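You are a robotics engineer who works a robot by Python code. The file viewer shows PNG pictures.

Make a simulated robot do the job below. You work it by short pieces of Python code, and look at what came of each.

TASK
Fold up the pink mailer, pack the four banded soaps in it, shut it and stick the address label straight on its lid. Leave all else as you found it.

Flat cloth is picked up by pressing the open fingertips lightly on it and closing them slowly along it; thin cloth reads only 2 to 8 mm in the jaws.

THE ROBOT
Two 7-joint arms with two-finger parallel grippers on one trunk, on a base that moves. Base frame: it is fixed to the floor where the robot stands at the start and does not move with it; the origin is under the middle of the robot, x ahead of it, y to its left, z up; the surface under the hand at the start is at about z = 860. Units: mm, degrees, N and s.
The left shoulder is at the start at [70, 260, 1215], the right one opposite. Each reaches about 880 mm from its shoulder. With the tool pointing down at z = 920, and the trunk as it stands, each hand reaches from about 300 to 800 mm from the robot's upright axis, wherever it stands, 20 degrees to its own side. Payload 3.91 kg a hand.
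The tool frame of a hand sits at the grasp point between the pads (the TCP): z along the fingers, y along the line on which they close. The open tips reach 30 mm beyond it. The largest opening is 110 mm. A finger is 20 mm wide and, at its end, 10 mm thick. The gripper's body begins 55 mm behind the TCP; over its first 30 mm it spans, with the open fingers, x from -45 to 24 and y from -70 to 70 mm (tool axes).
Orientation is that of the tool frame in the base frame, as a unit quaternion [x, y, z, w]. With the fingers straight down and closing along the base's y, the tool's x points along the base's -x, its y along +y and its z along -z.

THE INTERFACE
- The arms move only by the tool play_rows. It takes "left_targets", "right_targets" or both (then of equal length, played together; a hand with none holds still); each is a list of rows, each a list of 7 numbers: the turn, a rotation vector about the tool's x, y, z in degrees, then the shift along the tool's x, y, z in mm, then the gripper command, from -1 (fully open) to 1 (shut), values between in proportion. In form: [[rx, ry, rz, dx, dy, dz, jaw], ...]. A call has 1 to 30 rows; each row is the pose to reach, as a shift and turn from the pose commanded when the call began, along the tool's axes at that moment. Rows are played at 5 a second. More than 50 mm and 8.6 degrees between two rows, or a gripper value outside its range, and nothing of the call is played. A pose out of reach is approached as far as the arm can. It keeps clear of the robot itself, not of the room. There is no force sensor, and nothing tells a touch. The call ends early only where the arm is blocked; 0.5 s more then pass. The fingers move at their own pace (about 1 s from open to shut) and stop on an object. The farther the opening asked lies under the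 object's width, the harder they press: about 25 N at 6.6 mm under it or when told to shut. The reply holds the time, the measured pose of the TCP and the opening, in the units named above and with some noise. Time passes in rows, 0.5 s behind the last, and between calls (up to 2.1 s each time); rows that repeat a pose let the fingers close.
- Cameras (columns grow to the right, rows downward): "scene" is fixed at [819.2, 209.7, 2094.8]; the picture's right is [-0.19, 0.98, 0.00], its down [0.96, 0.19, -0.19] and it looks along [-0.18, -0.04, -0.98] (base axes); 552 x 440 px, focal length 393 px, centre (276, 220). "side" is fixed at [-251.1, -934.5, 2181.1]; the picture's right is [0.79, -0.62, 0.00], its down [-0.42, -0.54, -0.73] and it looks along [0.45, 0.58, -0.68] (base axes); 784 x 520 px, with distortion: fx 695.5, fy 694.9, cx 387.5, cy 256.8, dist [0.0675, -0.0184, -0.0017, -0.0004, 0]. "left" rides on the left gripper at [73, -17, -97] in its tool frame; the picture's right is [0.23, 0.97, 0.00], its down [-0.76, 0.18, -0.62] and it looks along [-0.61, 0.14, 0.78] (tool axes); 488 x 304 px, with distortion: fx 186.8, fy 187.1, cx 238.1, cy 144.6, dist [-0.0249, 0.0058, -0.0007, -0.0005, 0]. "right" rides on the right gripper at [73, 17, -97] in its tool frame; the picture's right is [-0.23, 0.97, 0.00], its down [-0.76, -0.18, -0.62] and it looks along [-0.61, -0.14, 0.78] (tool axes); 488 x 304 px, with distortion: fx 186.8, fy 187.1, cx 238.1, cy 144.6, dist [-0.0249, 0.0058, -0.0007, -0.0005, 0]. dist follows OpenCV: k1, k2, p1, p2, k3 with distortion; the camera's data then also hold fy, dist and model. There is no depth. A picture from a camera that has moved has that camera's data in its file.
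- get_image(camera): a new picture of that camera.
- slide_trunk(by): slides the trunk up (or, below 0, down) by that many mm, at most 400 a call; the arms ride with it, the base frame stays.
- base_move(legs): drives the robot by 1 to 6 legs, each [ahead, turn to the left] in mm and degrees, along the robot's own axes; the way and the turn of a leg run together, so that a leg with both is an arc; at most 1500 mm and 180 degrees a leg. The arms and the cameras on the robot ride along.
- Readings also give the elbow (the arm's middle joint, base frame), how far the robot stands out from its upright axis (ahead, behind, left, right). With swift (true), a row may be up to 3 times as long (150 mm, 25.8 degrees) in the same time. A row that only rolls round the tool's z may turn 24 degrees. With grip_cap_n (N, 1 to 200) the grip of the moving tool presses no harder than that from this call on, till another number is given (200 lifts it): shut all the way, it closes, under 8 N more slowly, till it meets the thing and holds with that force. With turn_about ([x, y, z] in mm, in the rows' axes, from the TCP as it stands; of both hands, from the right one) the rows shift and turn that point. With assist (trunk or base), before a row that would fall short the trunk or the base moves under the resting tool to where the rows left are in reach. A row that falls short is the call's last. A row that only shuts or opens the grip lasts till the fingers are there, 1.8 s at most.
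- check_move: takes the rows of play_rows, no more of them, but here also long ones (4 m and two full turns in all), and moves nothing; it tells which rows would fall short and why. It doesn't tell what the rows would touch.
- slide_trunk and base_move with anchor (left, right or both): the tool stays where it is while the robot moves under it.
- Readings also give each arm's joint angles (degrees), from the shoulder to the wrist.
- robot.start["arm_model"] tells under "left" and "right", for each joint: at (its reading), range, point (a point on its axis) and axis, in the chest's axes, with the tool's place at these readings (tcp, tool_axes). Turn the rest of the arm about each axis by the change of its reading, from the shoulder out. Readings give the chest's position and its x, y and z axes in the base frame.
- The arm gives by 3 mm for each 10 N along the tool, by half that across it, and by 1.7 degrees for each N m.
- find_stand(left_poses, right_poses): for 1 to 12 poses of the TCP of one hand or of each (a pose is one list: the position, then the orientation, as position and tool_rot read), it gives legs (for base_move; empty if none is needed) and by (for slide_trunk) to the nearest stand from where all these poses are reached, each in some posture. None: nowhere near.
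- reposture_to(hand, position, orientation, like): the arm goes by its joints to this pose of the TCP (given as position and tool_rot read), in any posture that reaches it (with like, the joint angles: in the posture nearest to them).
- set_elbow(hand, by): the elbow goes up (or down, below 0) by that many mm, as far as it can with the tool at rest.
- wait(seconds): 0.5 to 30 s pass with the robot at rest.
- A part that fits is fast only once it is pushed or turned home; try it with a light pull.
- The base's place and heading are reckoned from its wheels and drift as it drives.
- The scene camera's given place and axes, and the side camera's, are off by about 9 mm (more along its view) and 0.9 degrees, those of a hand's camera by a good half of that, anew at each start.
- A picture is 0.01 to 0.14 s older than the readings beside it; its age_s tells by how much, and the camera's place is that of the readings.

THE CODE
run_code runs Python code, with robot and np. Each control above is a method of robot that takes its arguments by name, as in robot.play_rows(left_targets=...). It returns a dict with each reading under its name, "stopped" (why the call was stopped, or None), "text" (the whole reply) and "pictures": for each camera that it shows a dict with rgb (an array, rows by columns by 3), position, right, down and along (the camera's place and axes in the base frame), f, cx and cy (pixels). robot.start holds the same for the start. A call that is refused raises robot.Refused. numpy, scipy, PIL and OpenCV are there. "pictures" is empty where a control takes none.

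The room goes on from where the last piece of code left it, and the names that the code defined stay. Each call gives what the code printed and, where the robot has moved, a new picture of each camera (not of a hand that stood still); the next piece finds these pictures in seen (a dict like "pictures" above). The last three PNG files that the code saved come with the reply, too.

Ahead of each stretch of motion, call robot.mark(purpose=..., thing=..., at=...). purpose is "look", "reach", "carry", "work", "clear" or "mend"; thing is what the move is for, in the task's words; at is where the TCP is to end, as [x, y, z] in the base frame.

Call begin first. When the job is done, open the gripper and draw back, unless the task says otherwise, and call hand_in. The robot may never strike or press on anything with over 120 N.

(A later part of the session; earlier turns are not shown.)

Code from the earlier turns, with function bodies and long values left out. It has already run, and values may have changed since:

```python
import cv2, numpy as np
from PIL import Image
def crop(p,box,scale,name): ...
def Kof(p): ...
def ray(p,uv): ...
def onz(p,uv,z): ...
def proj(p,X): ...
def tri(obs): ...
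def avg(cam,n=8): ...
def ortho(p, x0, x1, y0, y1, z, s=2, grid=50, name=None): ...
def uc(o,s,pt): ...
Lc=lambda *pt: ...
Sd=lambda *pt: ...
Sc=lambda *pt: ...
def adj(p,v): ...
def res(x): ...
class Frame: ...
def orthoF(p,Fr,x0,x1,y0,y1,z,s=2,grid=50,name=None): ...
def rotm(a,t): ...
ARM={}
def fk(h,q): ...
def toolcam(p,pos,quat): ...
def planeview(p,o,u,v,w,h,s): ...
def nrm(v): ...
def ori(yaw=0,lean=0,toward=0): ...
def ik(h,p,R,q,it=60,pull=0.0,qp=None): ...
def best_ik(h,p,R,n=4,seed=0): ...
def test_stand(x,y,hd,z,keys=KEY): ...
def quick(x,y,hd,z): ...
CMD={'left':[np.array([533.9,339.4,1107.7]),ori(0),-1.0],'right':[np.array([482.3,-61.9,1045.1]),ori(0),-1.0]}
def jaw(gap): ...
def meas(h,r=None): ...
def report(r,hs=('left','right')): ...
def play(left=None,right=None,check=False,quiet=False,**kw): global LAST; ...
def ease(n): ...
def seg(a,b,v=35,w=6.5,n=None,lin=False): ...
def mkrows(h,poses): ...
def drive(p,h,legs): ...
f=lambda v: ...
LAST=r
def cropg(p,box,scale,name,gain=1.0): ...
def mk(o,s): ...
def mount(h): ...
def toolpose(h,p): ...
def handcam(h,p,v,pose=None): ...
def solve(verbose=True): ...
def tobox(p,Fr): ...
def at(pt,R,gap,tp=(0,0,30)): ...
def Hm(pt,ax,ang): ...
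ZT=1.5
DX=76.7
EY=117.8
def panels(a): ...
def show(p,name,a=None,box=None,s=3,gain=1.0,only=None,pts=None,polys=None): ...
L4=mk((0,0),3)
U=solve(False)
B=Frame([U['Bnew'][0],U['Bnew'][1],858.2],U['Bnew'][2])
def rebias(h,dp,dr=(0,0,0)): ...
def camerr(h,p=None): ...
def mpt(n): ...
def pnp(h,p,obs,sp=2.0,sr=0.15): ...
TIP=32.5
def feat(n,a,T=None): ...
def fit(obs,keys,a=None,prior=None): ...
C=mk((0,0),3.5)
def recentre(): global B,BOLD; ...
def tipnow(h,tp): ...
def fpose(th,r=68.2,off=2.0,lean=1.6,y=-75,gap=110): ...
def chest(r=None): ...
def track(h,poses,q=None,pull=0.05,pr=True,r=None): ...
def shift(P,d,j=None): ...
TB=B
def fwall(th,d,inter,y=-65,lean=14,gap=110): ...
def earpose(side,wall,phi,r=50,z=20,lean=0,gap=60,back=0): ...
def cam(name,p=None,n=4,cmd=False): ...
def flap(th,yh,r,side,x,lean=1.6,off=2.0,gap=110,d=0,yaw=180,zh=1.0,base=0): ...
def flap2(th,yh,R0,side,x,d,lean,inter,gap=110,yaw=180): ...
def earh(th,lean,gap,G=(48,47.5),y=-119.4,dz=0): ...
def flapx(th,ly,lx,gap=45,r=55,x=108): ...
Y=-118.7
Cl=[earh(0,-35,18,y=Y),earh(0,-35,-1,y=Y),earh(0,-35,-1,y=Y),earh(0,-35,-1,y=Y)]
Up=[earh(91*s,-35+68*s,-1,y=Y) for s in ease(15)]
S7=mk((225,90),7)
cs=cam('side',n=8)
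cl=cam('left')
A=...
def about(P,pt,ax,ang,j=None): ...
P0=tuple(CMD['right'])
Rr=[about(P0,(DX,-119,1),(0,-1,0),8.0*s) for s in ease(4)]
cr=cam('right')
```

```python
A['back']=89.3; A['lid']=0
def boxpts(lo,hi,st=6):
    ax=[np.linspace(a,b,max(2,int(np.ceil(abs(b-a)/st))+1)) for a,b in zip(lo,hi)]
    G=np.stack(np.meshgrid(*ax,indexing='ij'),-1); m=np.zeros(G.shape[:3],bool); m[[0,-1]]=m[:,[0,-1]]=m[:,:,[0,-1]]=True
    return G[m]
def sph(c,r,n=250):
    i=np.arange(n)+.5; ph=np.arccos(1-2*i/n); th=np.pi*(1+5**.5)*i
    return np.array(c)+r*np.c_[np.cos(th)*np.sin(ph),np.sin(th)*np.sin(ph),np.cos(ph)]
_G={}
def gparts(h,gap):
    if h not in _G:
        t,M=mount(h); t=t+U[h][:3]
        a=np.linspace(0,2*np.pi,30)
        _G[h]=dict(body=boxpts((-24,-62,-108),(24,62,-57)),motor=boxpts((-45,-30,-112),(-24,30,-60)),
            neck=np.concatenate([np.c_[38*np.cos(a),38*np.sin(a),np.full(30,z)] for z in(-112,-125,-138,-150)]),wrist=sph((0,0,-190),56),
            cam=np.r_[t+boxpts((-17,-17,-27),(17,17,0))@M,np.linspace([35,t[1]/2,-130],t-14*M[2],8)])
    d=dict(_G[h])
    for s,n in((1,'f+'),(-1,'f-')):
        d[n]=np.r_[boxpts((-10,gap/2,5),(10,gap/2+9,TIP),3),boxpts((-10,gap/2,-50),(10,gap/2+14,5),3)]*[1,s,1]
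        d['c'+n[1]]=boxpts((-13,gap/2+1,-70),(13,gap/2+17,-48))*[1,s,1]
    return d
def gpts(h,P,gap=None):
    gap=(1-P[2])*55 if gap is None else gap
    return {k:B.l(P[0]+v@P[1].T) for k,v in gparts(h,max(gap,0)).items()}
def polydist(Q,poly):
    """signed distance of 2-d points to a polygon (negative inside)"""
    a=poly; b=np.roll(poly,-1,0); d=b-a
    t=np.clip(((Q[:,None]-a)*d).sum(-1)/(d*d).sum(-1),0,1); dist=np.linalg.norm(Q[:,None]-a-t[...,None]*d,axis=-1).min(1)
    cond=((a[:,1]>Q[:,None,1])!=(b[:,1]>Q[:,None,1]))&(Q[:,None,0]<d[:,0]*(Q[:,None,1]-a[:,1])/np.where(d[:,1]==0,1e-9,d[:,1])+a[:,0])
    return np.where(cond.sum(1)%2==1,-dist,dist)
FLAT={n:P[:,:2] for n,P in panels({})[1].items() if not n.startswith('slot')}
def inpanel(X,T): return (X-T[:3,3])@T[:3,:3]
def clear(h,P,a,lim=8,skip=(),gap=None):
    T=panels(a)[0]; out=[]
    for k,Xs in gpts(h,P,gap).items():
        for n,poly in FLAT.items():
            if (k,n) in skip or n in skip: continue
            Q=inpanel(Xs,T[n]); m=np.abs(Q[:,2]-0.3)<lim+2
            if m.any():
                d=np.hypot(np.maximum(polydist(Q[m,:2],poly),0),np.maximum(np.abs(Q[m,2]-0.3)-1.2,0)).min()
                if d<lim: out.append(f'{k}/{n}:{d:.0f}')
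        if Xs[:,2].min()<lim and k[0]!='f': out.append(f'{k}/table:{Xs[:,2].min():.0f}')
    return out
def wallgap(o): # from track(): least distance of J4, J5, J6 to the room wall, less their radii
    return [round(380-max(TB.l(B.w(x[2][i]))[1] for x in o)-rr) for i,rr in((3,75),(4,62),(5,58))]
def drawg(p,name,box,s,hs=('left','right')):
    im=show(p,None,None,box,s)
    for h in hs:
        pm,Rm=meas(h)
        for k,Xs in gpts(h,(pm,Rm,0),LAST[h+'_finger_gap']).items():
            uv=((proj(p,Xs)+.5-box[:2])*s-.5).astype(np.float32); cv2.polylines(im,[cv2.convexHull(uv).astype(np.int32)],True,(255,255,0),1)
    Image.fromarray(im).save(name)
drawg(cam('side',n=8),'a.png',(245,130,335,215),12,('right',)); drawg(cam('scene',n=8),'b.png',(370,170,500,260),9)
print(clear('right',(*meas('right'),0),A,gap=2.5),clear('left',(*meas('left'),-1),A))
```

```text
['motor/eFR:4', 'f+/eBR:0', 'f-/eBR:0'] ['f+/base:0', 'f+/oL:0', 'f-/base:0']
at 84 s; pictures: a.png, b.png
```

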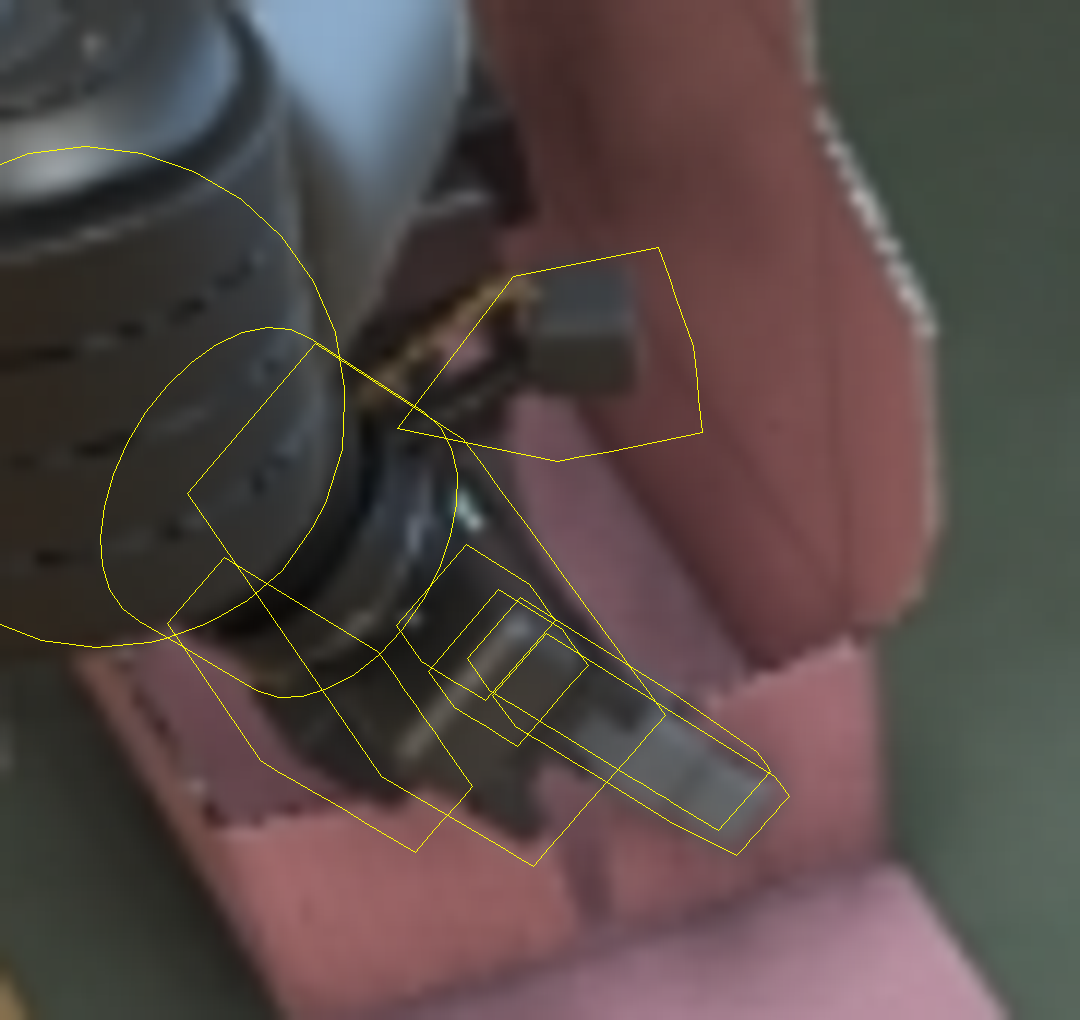

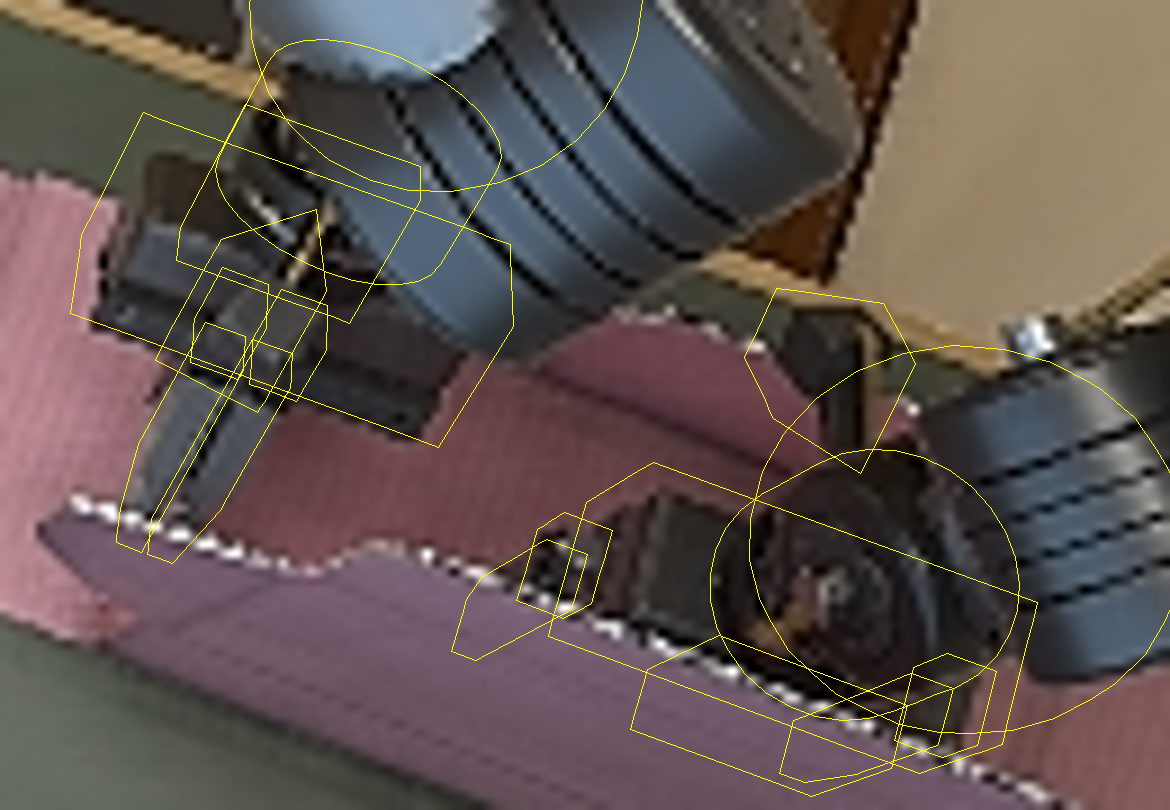

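```python
for h in('left','right'):
    t,M=mount(h); t=t+U[h][:3]; a=np.linspace(0,2*np.pi,30)
    _G[h]=dict(body=boxpts((-24,-57,-102),(24,57,-56)),motor=boxpts((-45,-26,-104),(-24,26,-58)),
        neck=np.concatenate([np.c_[34*np.cos(a),34*np.sin(a),np.full(30,z)] for z in(-108,-122,-136,-150)]),wrist=sph((0,0,-190),52),
        cam=np.r_[t+boxpts((-14,-14,-22),(14,14,3))@M,np.linspace([32,t[1]/2,-130],t-12*M[2],8)])
def touch(h,a,name,uv,R,gap,fing,outer=True,extra=0.0,tp=None):
    """pose in which that finger just touches the panel's outer (or inner) face; its tip's middle lies over the flat point uv"""
    T=panels(a)[0][name]; s=1 if fing=='f+' else -1
    tp=np.array((0,s*(gap/2+4.5),TIP) if tp is None else tp,float); sg=-1 if outer else 1
    X=T[:3,:3]@np.array([uv[0],uv[1],sg*20.0])+T[:3,3]; P=at(X,R,gap,tp)
    Q=inpanel(gpts(h,P)[fing],T); m=polydist(Q[:,:2],FLAT[name])<1.0
    face=-1.0 if outer else ZT
    d=(sg*(Q[m,2]-face)).min()
    return shift(P,-sg*(d-extra)*T[:3,2])
def verify(h,poses,states,skip=(),lim=6):
    for i,(P,a) in enumerate(zip(poses,states)):
        c=clear(h,P,a,lim,skip)
        if c: print(i,c)
def dense(start,poses,v=45,w=8.3):
    out=[]; a=start
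    for b in poses: out+=seg(a,b,v,w,lin=True); a=b
    return out
TM=(0,-59.5,TIP)   # middle of the left hand's inner fingertip
L0=tuple(CMD['left'])
App=[shift(L0,(0,0,12)),at((16,12,32),ori(0,7,180),110,TM),at((16,42,52),ori(0,11,180),110,TM),at((18,82,64),ori(0,16,180),110,TM),at((24,124,68),ori(0,21,180),110,TM),at((38,162,68),ori(0,25,180),110,TM),at((62,182,66),ori(0,28,180),110,TM),at((90,184,63),ori(0,30,180),110,TM),at((107,183,52),ori(0,30,180),110,TM),at((110,180,38),ori(0,30,180),110,TM)]
steps=[(0,60,33,30),(14,58,32,29),(30,56,31,27),(48,53,30,25),(66,51,29,23),(84,50,28,21),(102,50,27,20),(120,50,26,19),(136,50,25,19),(150,50,25,19),(160,50,25,19),(165,50,25,19)]
St=[{**A,'eBL':ph} for ph,*_ in steps]
Fo=[touch('left',a,'eBL',(DX+z,EY+r),ori(0,l,180),110,'f-') for a,(ph,r,z,l) in zip(St,steps)]
verify('left',App,[A]*len(App)); print('fold'); verify('left',Fo,St,[('f-','eBL')])
for P in Fo: print(np.round(B.l(P[0]+P[1]@TM)))
o=track('left',App+Fo); print(wallgap(o)); play(App+Fo,check=True)
```

```text
0 ['f+/base:6', 'f+/oL:6', 'f-/base:6']
7 ['f-/eBL:2']
8 ['c-/dL:3']
9 ['f-/eBL:4', 'c-/dL:3']
fold
0 ['c-/dL:5']
[108. 178.  34.]
[ 94. 182.  33.]
[ 74. 181.  32.]
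[ 54. 172.  31.]
[ 39. 157.  30.]
[ 29. 137.  30.]
[ 26. 118.  29.]
[ 28. 102.  28.]
[34. 90. 27.]
[41. 81. 26.]
[48. 75. 26.]
[52. 73. 26.]
left maxerr 0.0 min margin [82. 30. 29. 47. 25. 92. 34.] end q [ 75.  22. -98.  87. -58. -23. 117.] elbow [-229.  265.  373.] max elbow y 315
[-35, 39, 60]
every row is in reach
at 84 s; pictures: scene, side
```

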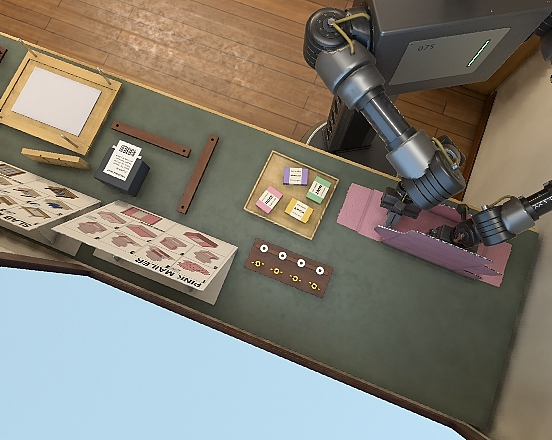

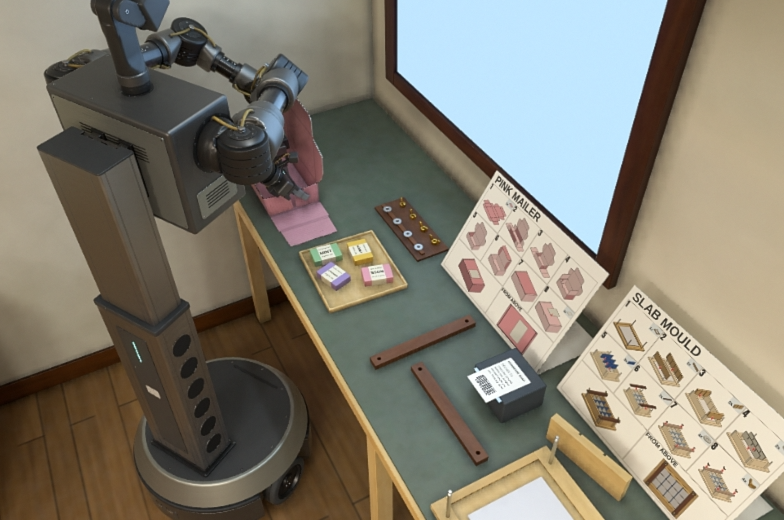

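```python
import inspect
names=[k for k,v in globals().items() if callable(v) and getattr(v,'__module__',None) in (None,'__main__','builtins') and hasattr(v,'__code__')]
csc=cam('scene'); csd=cam('side'); cl=cam('left'); cr=cam('right')
Image.fromarray(csd['rgb']).resize((1568,1040),Image.BICUBIC).save('sd.png')
show(cl,'cl.png',A,None,3); show(cr,'cr.png',A,None,3)
for i,P in enumerate(App+Fo): print(i,np.round(B.l(P[0]+P[1]@TM)),np.round(P[1][:,2]@B.R,2),np.round(P[1][:,1]@B.R,2),round((1-P[2])*55))
```

```text
0 [23.  4.  8.] [ 0.07  0.   -1.  ] [-0.03  1.   -0.  ] 110
1 [16. 12. 32.] [ 0.12 -0.   -0.99] [ 0.  1. -0.] 110
2 [16. 42. 52.] [ 0.19 -0.   -0.98] [ 0.  1. -0.] 110
3 [18. 82. 64.] [ 0.28 -0.   -0.96] [ 0.  1. -0.] 110
4 [ 24. 124.  68.] [ 0.36 -0.   -0.93] [ 0.  1. -0.] 110
5 [ 38. 162.  68.] [ 0.42 -0.   -0.91] [ 0.  1. -0.] 110
6 [ 62. 182.  66.] [ 0.47 -0.   -0.88] [ 0.  1. -0.] 110
7 [ 90. 184.  63.] [ 0.5  -0.   -0.87] [ 0.  1. -0.] 110
8 [107. 183.  52.] [ 0.5  -0.   -0.87] [ 0.  1. -0.] 110
9 [110. 180.  38.] [ 0.5  -0.   -0.87] [ 0.  1. -0.] 110
10 [108. 178.  34.] [ 0.5  -0.   -0.87] [ 0.  1. -0.] 110
11 [ 94. 182.  33.] [ 0.48 -0.   -0.87] [ 0.  1. -0.] 110
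12 [ 74. 181.  32.] [ 0.45 -0.   -0.89] [ 0.  1. -0.] 110
13 [ 54. 172.  31.] [ 0.42 -0.   -0.91] [ 0.  1. -0.] 110
14 [ 39. 157.  30.] [ 0.39 -0.   -0.92] [ 0.  1. -0.] 110
15 [ 29. 137.  30.] [ 0.36 -0.   -0.93] [ 0.  1. -0.] 110
16 [ 26. 118.  29.] [ 0.34 -0.   -0.94] [ 0.  1. -0.] 110
17 [ 28. 102.  28.] [ 0.33 -0.   -0.95] [ 0.  1. -0.] 110
18 [34. 90. 27.] [ 0.33 -0.   -0.95] [ 0.  1. -0.] 110
19 [41. 81. 26.] [ 0.33 -0.   -0.95] [ 0.  1. -0.] 110
20 [48. 75. 26.] [ 0.33 -0.   -0.95] [ 0.  1. -0.] 110
21 [52. 73. 26.] [ 0.33 -0.   -0.95] [ 0.  1. -0.] 110
at 84 s; pictures: sd.png, cl.png, cr.png
```

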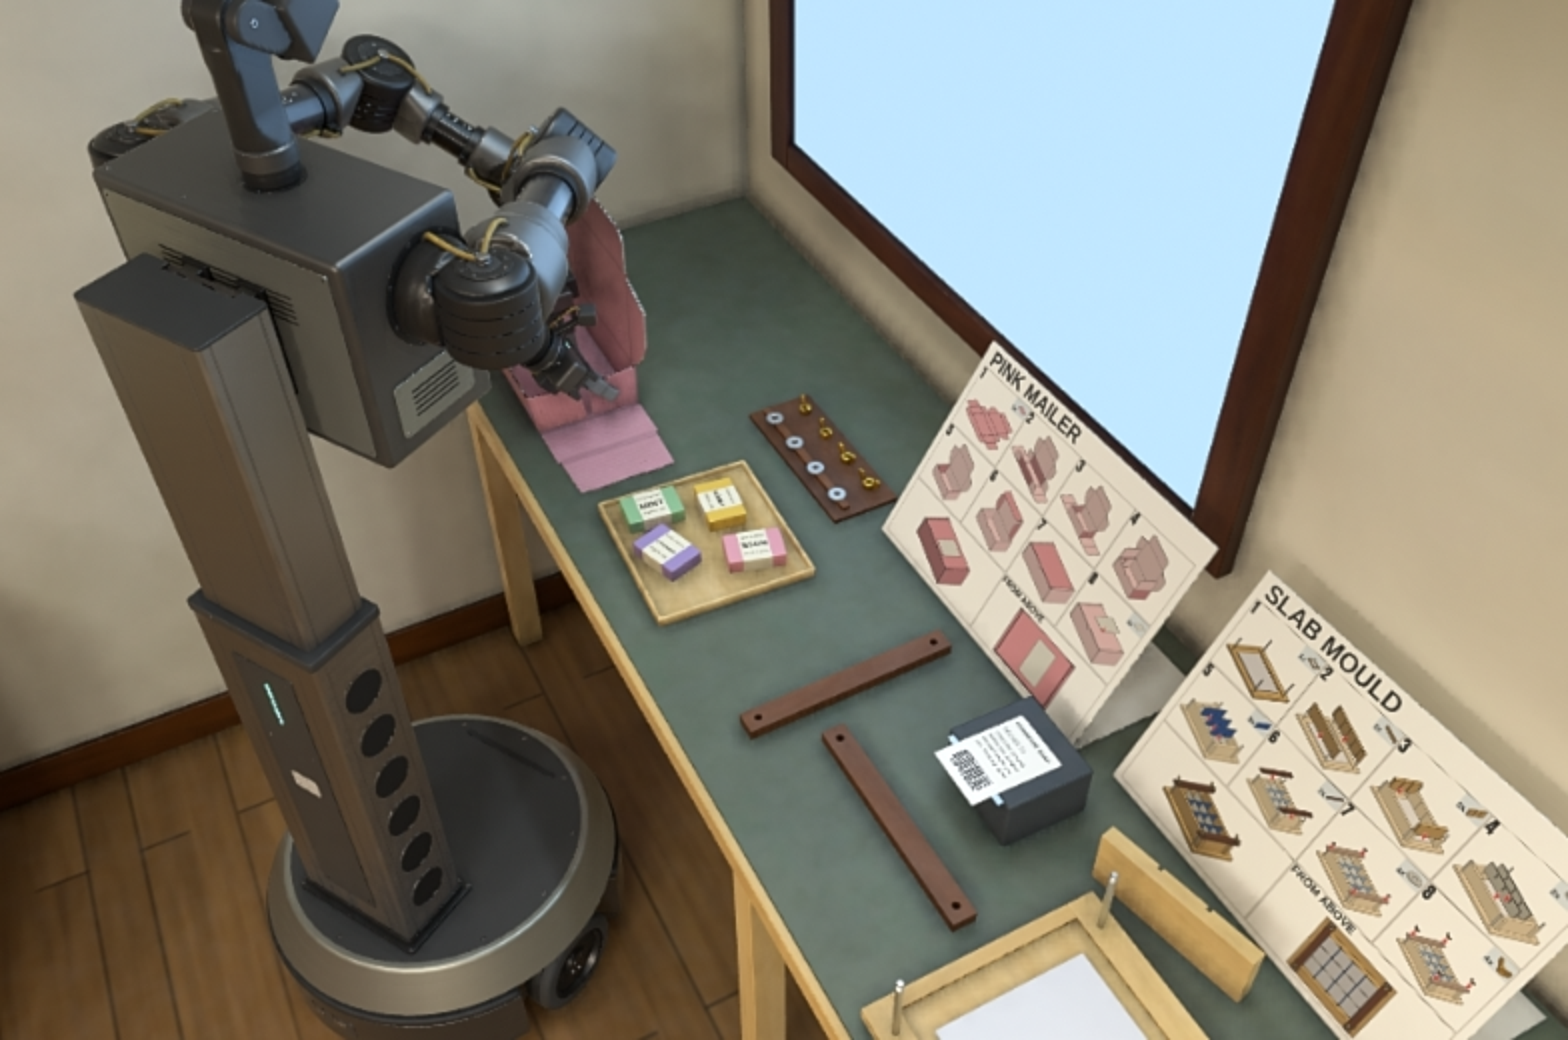

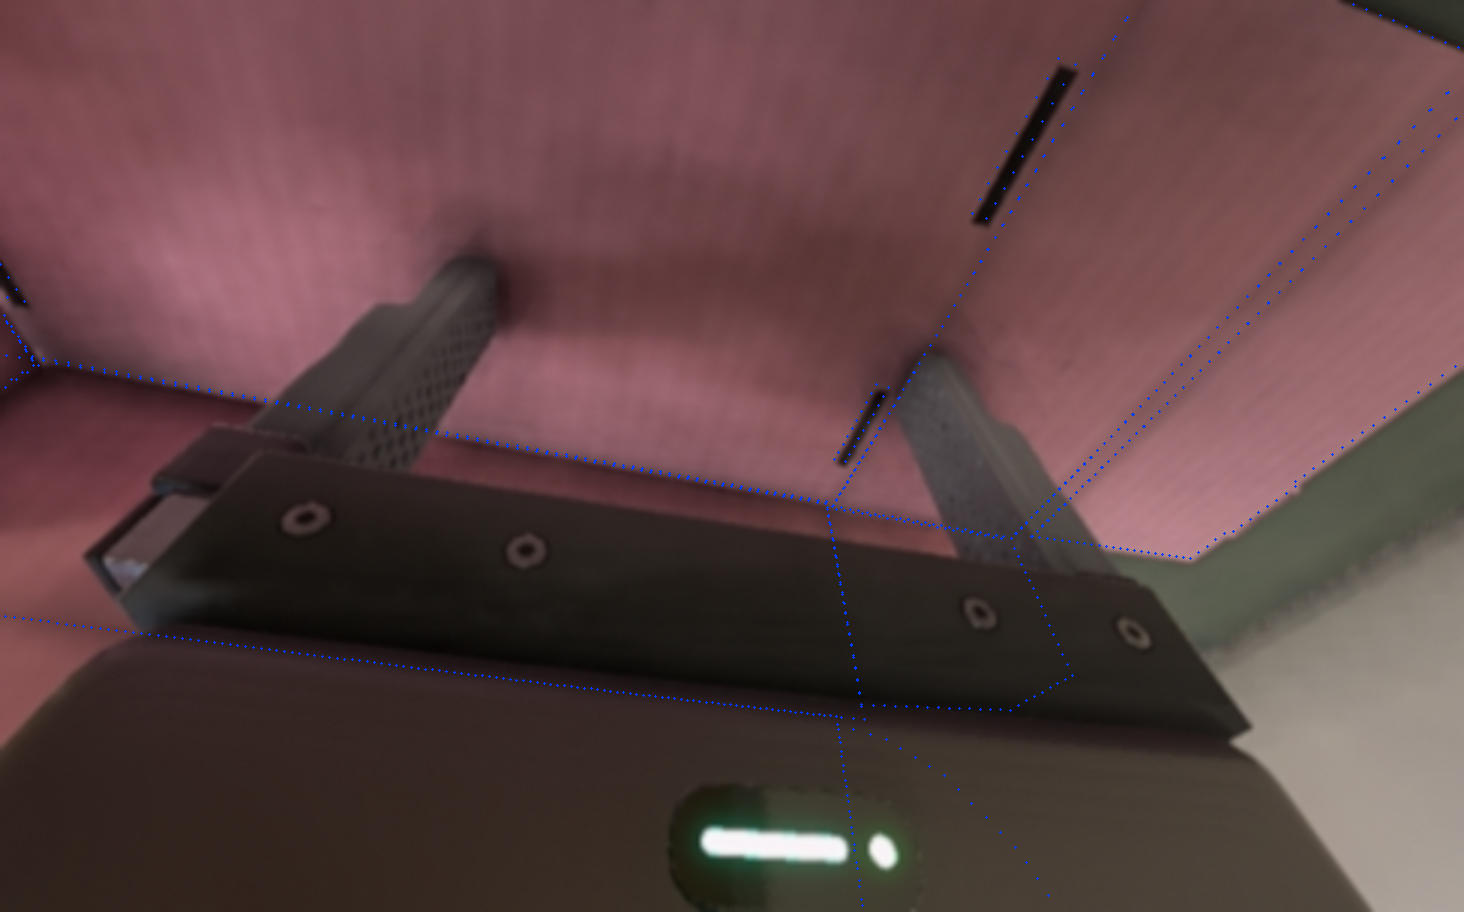

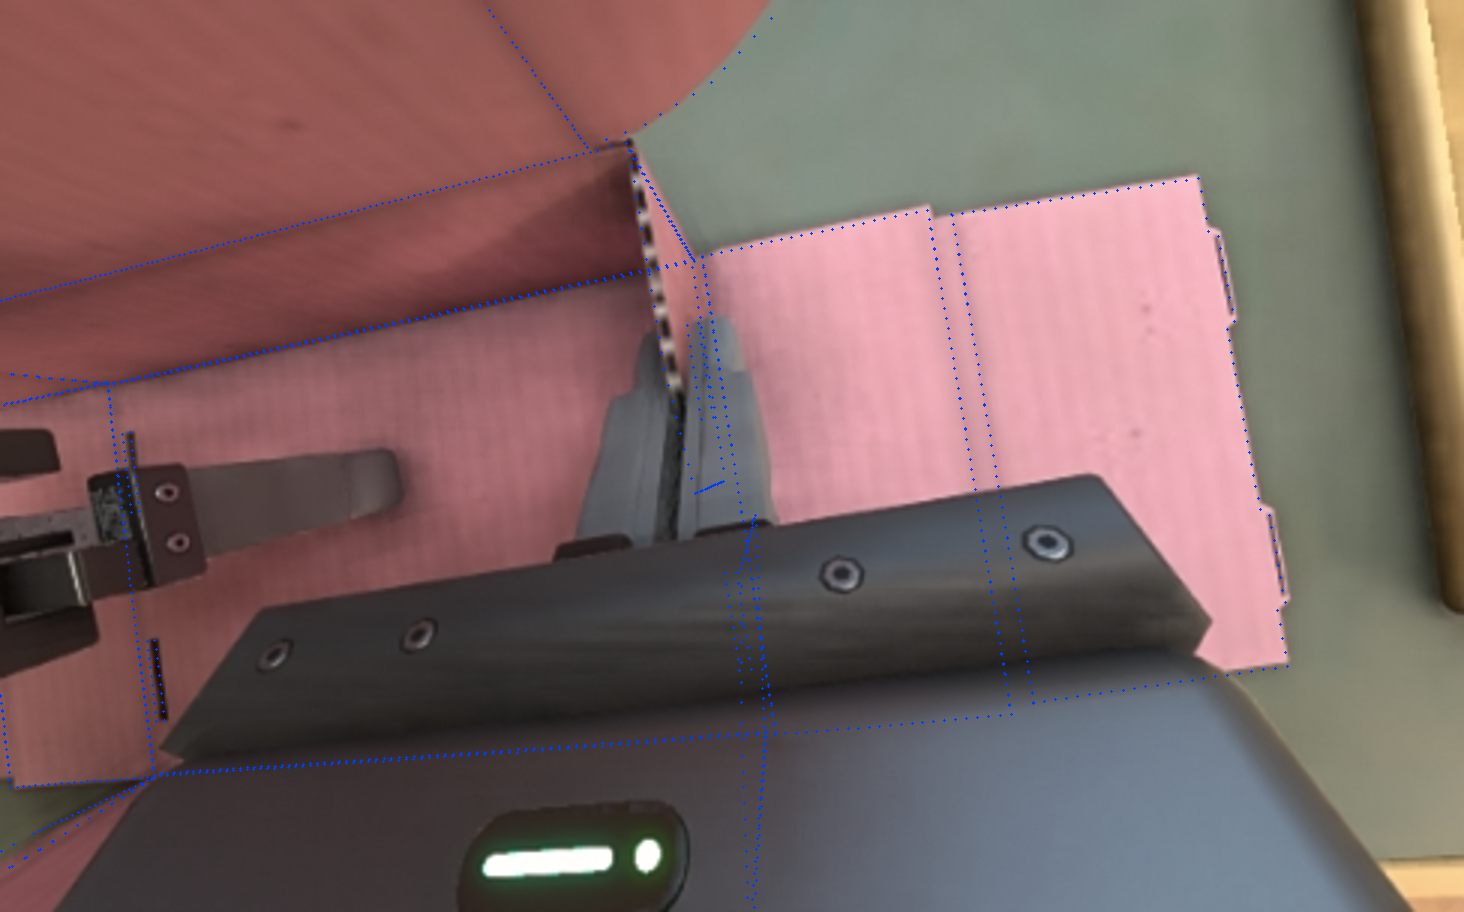

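```python
print(LAST['left_joint angles'],LAST['right_joint angles'], ARM['left']['lim'].tolist(), ARM['right']['lim'].tolist())
def selfmotion(h,P,q,dz=0,steps=60,st=2.0,r=None):
    c,Rc=chest(r); c=c+[0,0,dz]; p=(P[0]-c)@Rc; R=Rc.T@P[1]; lo,hi=ARM[h]['lim'].T
    q0,e,pts=ik(h,p,R,q,60,0.05); out=[]
    for sg in(1,-1):
        q=q0.copy(); prev=None; o=[]
        for k in range(steps):
            pp,RR,pts,axs=fk(h,q); J=np.r_[np.cross(axs,pp-pts).T/300,axs.T]
            n=np.linalg.svd(J)[2][-1]
            if prev is None: n=n*sg*np.sign(n[2])
            elif n@prev<0: n=-n
            prev=n; qq=q+st*n
            if (qq<lo).any() or (qq>hi).any(): break
            q,e,pts=ik(h,p,R,qq,10)
            if e>2: break
            o.append((q,B.l(pts@Rc.T+c)))
        out=out+o if sg==1 else o[::-1]+out
    return out
for dz in (0,50,95):
    print('dz',dz)
    for nm,P,h in(('now',CMD['left'],'left'),('App7',App[7],'left'),('Fo2',Fo[2],'left'),('Fo11',Fo[11],'left'),('right',CMD['right'],'right')):
        o=selfmotion(h,P,LAST[h+'_joint angles'],dz)
        if not o: print(nm,'none'); continue
        print(nm,len(o),[ (np.round(x[1][3]).astype(int).tolist()) for x in (o[0],o[len(o)//2],o[-1])],np.round(o[0][0]),np.round(o[-1][0]))
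print(B.l(chest()[0]))
```

```text
[85.0, 6.1, -120.1, 84.1, -56.3, -5.0, 138.4] [87.5, -23.3, -139.9, 107.3, -84.0, -27.3, 80.4] [[-66.0, 170.0], [-23.0, 147.0], [-147.0, 147.0], [2.0, 144.0], [-84.0, 84.0], [-115.0, 115.0], [-172.0, 172.0]] [[-66.0, 170.0], [-23.0, 147.0], [-147.0, 147.0], [2.0, 144.0], [-84.0, 84.0], [-115.0, 115.0], [-172.0, 172.0]]
dz 0
now 51 [[-120, 143, 481], [-157, 197, 404], [-192, 195, 312]] [  95.   -4. -146.   86.  -32.    5.  153.] [ 64.  10. -81.  75. -83. -27. 122.]
App7 89 [[-213, 267, 498], [-286, 299, 358], [-282, 213, 229]] [  98.   19. -147.   83.  -12.   -4.  127.] [ 44.  17. -20.  72. -75. -53.  61.]
Fo2 88 [[-211, 266, 478], [-287, 294, 341], [-291, 208, 218]] [  95.   19. -146.   82.  -14.   -4.  126.] [ 42.  17. -20.  70. -74. -54.  59.]
Fo11 69 [[-160, 209, 498], [-227, 265, 377], [-259, 219, 255]] [  98.    7. -146.   91.  -23.   -8.  142.] [ 51.  18. -52.  81. -83. -46.  99.]
right none
dz 50
now 62 [[-121, 139, 482], [-173, 188, 390], [-213, 164, 301]] [  88.   -5. -146.   79.  -32.    4.  149.] [ 52.   7. -65.  65. -84. -42. 106.]
App7 88 [[-206, 262, 504], [-285, 286, 376], [-296, 200, 258]] [  91.   18. -146.   77.  -10.   -5.  125.] [ 40.  16. -21.  68. -63. -51.  49.]
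Fo2 88 [[-203, 257, 485], [-285, 279, 363], [-302, 194, 249]] [  88.   17. -147.   75.  -11.   -4.  125.] [ 38.  16. -22.  66. -61. -52.  46.]
Fo11 89 [[-158, 207, 501], [-248, 248, 354], [-280, 143, 229]] [  91.    7. -146.   85.  -22.   -9.  138.] [ 35.   8. -23.  74. -79. -66.  69.]
right none
dz 95
now 89 [[-126, 133, 481], [-200, 167, 365], [-254, 94, 270]] [  81.   -5. -146.   71.  -32.    4.  145.] [ 34.  -0. -29.  58. -74. -74.  69.]
App7 87 [[-203, 253, 507], [-282, 271, 396], [-301, 187, 290]] [  85.   17. -146.   70.   -8.   -4.  123.] [ 37.  15. -22.  62. -53. -48.  38.]
Fo2 87 [[-201, 246, 487], [-280, 262, 384], [-305, 182, 283]] [  82.   15. -146.   67.   -9.   -3.  123.] [ 36.  15. -23.  60. -50. -48.  36.]
Fo11 88 [[-159, 200, 503], [-254, 232, 371], [-299, 134, 259]] [  84.    6. -146.   78.  -20.   -9.  135.] [ 31.   8. -26.  71. -61. -64.  52.]
right 4 [[-4, -157, 432], [1, -163, 426], [3, -165, 423]] [  71.  -22. -146.   87.  -80.  -36.   69.] [  70.  -20. -143.   87.  -83.  -39.   67.]
[-387.96 -273.22  470.5 ]
at 84 s; pictures: none, as the robot has not moved
```

```python
def selfm(h,P,q,d=(0,0,0),steps=70,st=2.0):
    r=dict(LAST); c,Rc=chest(); r['chest position']=c+Rc@np.array([d[0],d[1],0.])+[0,0,d[2]]
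    return selfmotion(h,P,q,0,steps,st,r)
Pc=at((0,275,3),ori(0,12,90),110,(0,55,TIP))
Pc2=at((0,275,3),ori(0,20,90),110,(0,55,TIP))
Pr=at((0,-275,3),ori(180,18,-90),110,(0,55,TIP))
Pw=at((0,-117,60),ori(180,0,0),10)
Pl=at((0,117,60),ori(0,0,0),10)
for d in ((0,0,0),(0,0,95),(-60,0,0),(-60,0,60),(-100,0,0),(-100,0,50)):
    print('d',d)
    for nm,P,h in(('App7',App[7],'left'),('catch12',Pc,'left'),('catch20',Pc2,'left'),('wallL',Pl,'left'),('right',CMD['right'],'right'),('rcatch',Pr,'right'),('rwall',Pw,'right')):
        o=selfm(h,P,LAST[h+'_joint angles'],d)
        if not o: print('  ',nm,'none'); continue
        print('  ',nm,len(o),'max elbow TBy',round(max(TB.l(B.w(x[1][3]))[1] for x in o)),'wrist',round(max(TB.l(B.w(x[1][5]))[1] for x in o)),'J4',round(o[len(o)//2][0][3]))
```

```text
d (0, 0, 0)
   App7 99 max elbow TBy 328 wrist 262 J4 78
   catch12 56 max elbow TBy 288 wrist 285 J4 61
   catch20 57 max elbow TBy 287 wrist 317 J4 54
   wallL 44 max elbow TBy 262 wrist 135 J4 88
   right none
   rcatch 54 max elbow TBy -372 wrist -273 J4 131
   rwall 42 max elbow TBy -187 wrist -99 J4 111
d (0, 0, 95)
   App7 97 max elbow TBy 302 wrist 262 J4 65
   catch12 97 max elbow TBy 244 wrist 285 J4 27
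   catch20 48 max elbow TBy 245 wrist 317 J4 32
   wallL 54 max elbow TBy 240 wrist 135 J4 74
   right 4 max elbow TBy -139 wrist -101 J4 87
   rcatch 77 max elbow TBy -380 wrist -274 J4 115
   rwall 44 max elbow TBy -191 wrist -99 J4 98
d (-60, 0, 0)
   App7 99 max elbow TBy 267 wrist 262 J4 57
   catch12 43 max elbow TBy 200 wrist 285 J4 29
   catch20 20 max elbow TBy 197 wrist 317 J4 23
   wallL 47 max elbow TBy 204 wrist 135 J4 69
   right 10 max elbow TBy -153 wrist -101 J4 96
   rcatch 59 max elbow TBy -397 wrist -273 J4 121
   rwall 43 max elbow TBy -230 wrist -99 J4 98
d (-60, 0, 60)
   App7 98 max elbow TBy 246 wrist 262 J4 48
   catch12 1 max elbow TBy 148 wrist 285 J4 18
   catch20 none
   wallL 57 max elbow TBy 187 wrist 135 J4 59
   right 13 max elbow TBy -165 wrist -101 J4 85
   rcatch 70 max elbow TBy -396 wrist -273 J4 112
   rwall 46 max elbow TBy -225 wrist -99 J4 91
d (-100, 0, 0)
   App7 99 max elbow TBy 209 wrist 262 J4 36
   catch12 none
   catch20 none
   wallL 52 max elbow TBy 148 wrist 135 J4 51
   right 16 max elbow TBy -181 wrist -101 J4 89
   rcatch 61 max elbow TBy -415 wrist -273 J4 113
   rwall 44 max elbow TBy -252 wrist -99 J4 89
d (-100, 0, 50)
   App7 73 max elbow TBy 183 wrist 262 J4 26
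   catch12 none
   catch20 none
   wallL 96 max elbow TBy 128 wrist 135 J4 30
   right 21 max elbow TBy -190 wrist -101 J4 79
   rcatch 69 max elbow TBy -410 wrist -273 J4 106
   rwall 47 max elbow TBy -247 wrist -99 J4 83
at 84 s; pictures: none, as the robot has not moved
```

```python
robot.mark(purpose='reach',thing='back left ear of the pink mailer',at=[float(v) for v in App[-1][0]])
r=play(left=App[:2])
r=robot.base_move(legs=[[-45,0]],anchor='both'); LAST=r; print(r['text']); report(r)
camerr('left'); camerr('right')
cl=cam('left'); cr=cam('right'); show(cl,'cl.png',A,None,3); show(cr,'cr.png',A,None,3)
```

```text
t 85.8 stopped None chest z 1328.1
left box [10.71 70.24 62.7 ] err [-1.33 -1.26 -1.56] rot [-0.1   0.07  0.02] gap 109.8 
    q [87.8, 10.1, -118.4, 91.6, -56.7, -8.1, 139.2] elbow [-162.  219.  440.]
right box [  19.78 -118.57   57.7 ] err [-0.53 -1.12  5.23] rot [-0.17  0.92 -0.13] gap 2.2 
    q [87.5, -23.3, -139.8, 107.3, -84.0, -27.4, 80.3] elbow [  10. -136.  433.]
time: 87.4
left_position: [557.2, 694.8, 920.6]
left_tool_rot: [0.101, 0.993, -0.007, 0.06]
left_finger_gap: 109.8
left_joint angles: [87.5, 7.6, -119.6, 80.0, -54.9, -2.0, 132.1]
left_elbow: [378.6, 847.8, 1300.7]
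right_position: [528.6, 508.6, 915.6]
right_tool_rot: [0.936, -0.078, 0.341, 0.031]
right_finger_gap: 2.2
right_joint angles: [88.6, -19.5, -139.8, 100.0, -78.5, -28.2, 68.1]
right_elbow: [488.1, 459.0, 1301.2]
trunk travel left (down, up): [-842.0, 98.0]
robot x, y, heading: [58.8, 426.1, 20.2]
stands out: [609.0, 284.0, 361.0, 333.0]
chest position: [55.7, 424.5, 1331.1]
chest axes: [[0.9399, 0.3414, 0.0009], [-0.3414, 0.9399, 0.0], [-0.0009, -0.0003, 1.0]]
t 87.4 stopped None chest z 1331.1
left box [10.14 70.53 62.4 ] err [-1.9  -0.97 -1.86] rot [-0.1   0.07  0.14] gap 109.8 
    q [87.5, 7.6, -119.6, 80.0, -54.9, -2.0, 132.1] elbow [-196.  184.  442.]
right box [  20.09 -117.59   57.4 ] err [-0.23 -0.13  4.93] rot [-0.04  0.94  0.17] gap 2.2 
    q [88.6, -19.5, -139.8, 100.0, -78.5, -28.2, 68.1] elbow [  -9. -174.  443.]
left camerr [-1.23 -0.11 -0.75] [-0.06 -0.01  0.14]
right camerr [-0.   -0.72  5.89] [-0.    1.01  0.21]
at 87 s; pictures: scene, left, side, cl.png, cr.png
```

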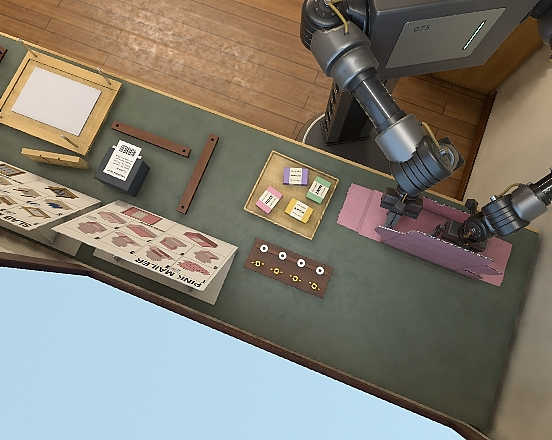

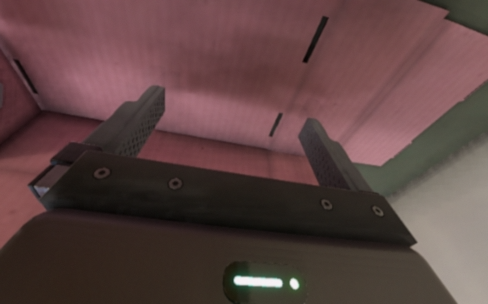

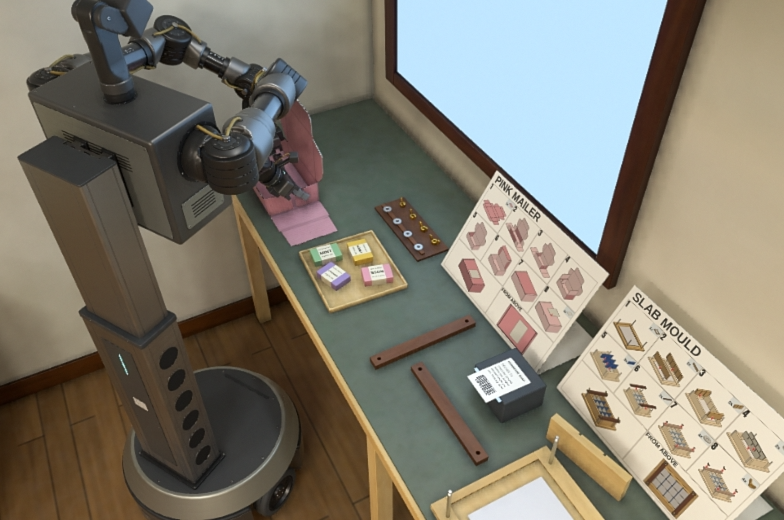

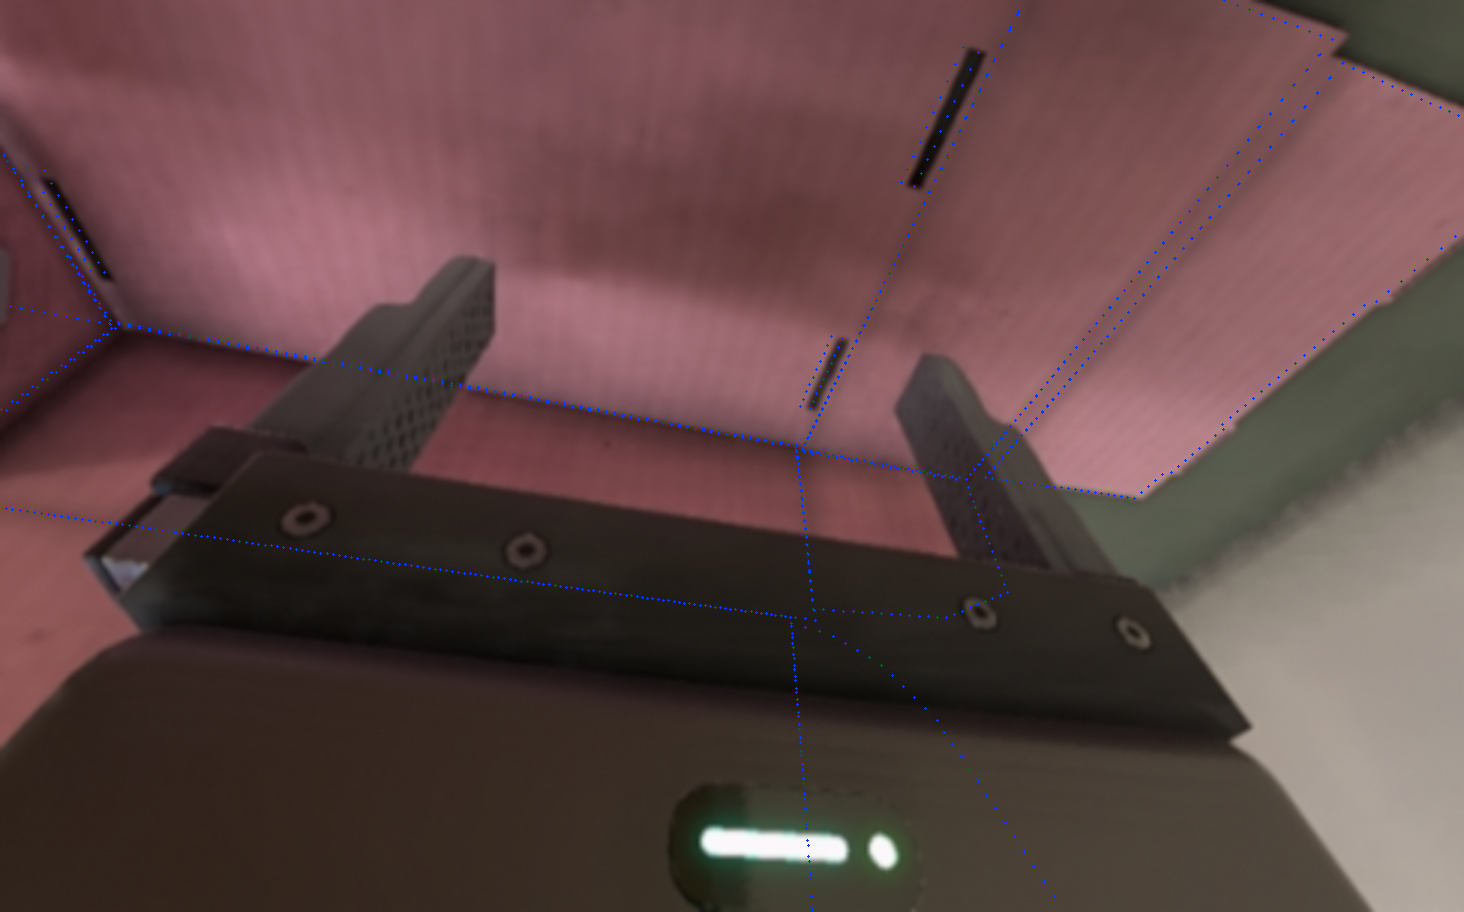

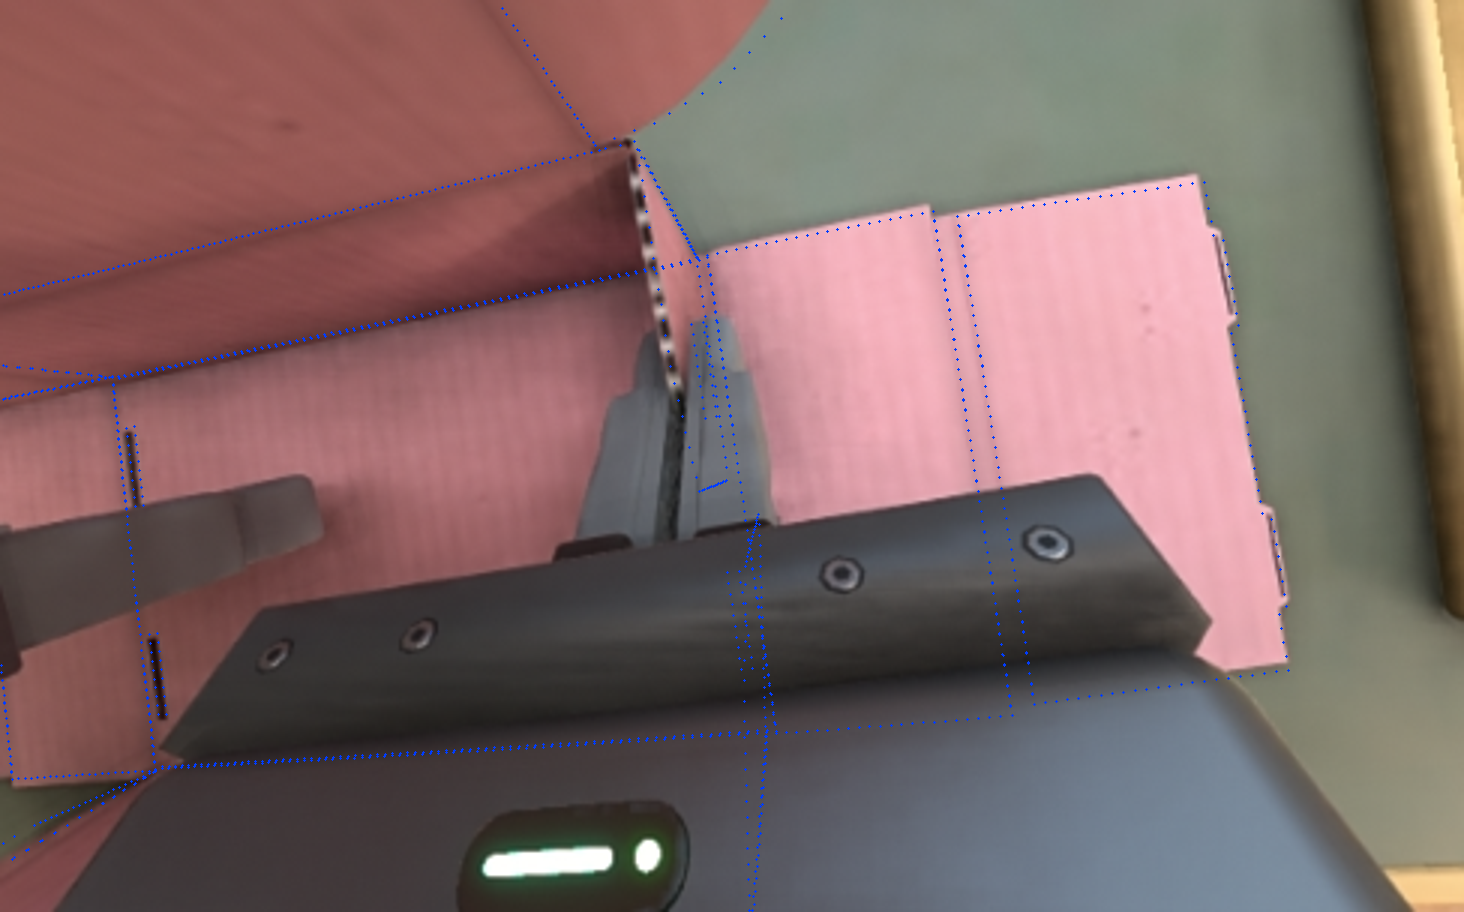

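```python
path=dense(CMD['left'],App[2:])
o=track('left',path+Fo); g=wallgap(o); print(g)
if min(g)>5:
    r=play(left=path)
    print(TB.l(r['left_elbow']))
    camerr('left')
    cl=cam('left'); show(cl,'cl.png',A,None,3); csc=cam('scene'); show(csc,'csc.png',A,(330,150,552,320),6)
```

```text
left maxerr 0.0 min margin [81. 37. 30. 56. 28. 98. 43.] end q [ 76.  19. -99.  75. -56. -17. 110.] elbow [-248.  227.  379.] max elbow y 276
[5, 50, 60]
at 87 s; pictures: none, as the robot has not moved
```

```python
r=play(left=dense(CMD['left'],App[2:6]))
print(TB.l(r['left_elbow']))
o=track('left',dense(CMD['left'],App[6:])+Fo); g=wallgap(o); print(g)
if min(g)>5:
    r=play(left=dense(CMD['left'],App[6:]))
    print(TB.l(r['left_elbow']))
    camerr('left')
cl=cam('left'); show(cl,'cl.png',A,None,3); csc=cam('scene'); show(csc,'csc.png',A,(330,150,552,320),6)
```

```text
t 89.2 stopped None chest z 1334.5
left box [ 23.11 219.71  95.1 ] err [-1.16 -1.79 -2.36] rot [-0.14  0.49 -0.02] gap 109.8 
    q [88.6, 27.2, -119.5, 80.7, -37.3, -6.1, 112.4] elbow [-283.  271.  455.]
right box [  20.38 -117.02   57.6 ] err [0.06 0.44 5.13] rot [0.15 1.21 0.25] gap 2.2 
    q [88.4, -19.5, -139.9, 99.9, -78.2, -28.4, 68.0] elbow [  -8. -175.  444.]
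[-338.86  295.35  454.7 ]
left maxerr 0.0 min margin [84. 41. 30. 56. 30. 99. 60.] end q [  76.   18. -101.   75.  -54.  -16.  111.] elbow [-246.  227.  384.] max elbow y 270
[11, 52, 60]
t 90.5 stopped None chest z 1331.1
left box [ 91.22 239.4   62.5 ] err [-2.53 -0.1  -3.65] rot [-0.78 -0.02  0.02] gap 109.7 
    q [82.7, 18.9, -120.1, 59.6, -28.9, 2.2, 106.8] elbow [-246.  235.  411.]
right box [  18.53 -116.48   58.5 ] err [-1.79  0.97  6.03] rot [ 0.04  0.95 -0.05] gap 2.2 
    q [88.8, -19.6, -139.7, 100.5, -78.8, -28.1, 68.7] elbow [  -7. -171.  441.]
[-302.76  258.5   411.3 ]
left camerr [-2.35  0.11 -1.45] [-0.77 -0.04  0.05]
at 91 s; pictures: scene, left, side, cl.png, csc.png
```

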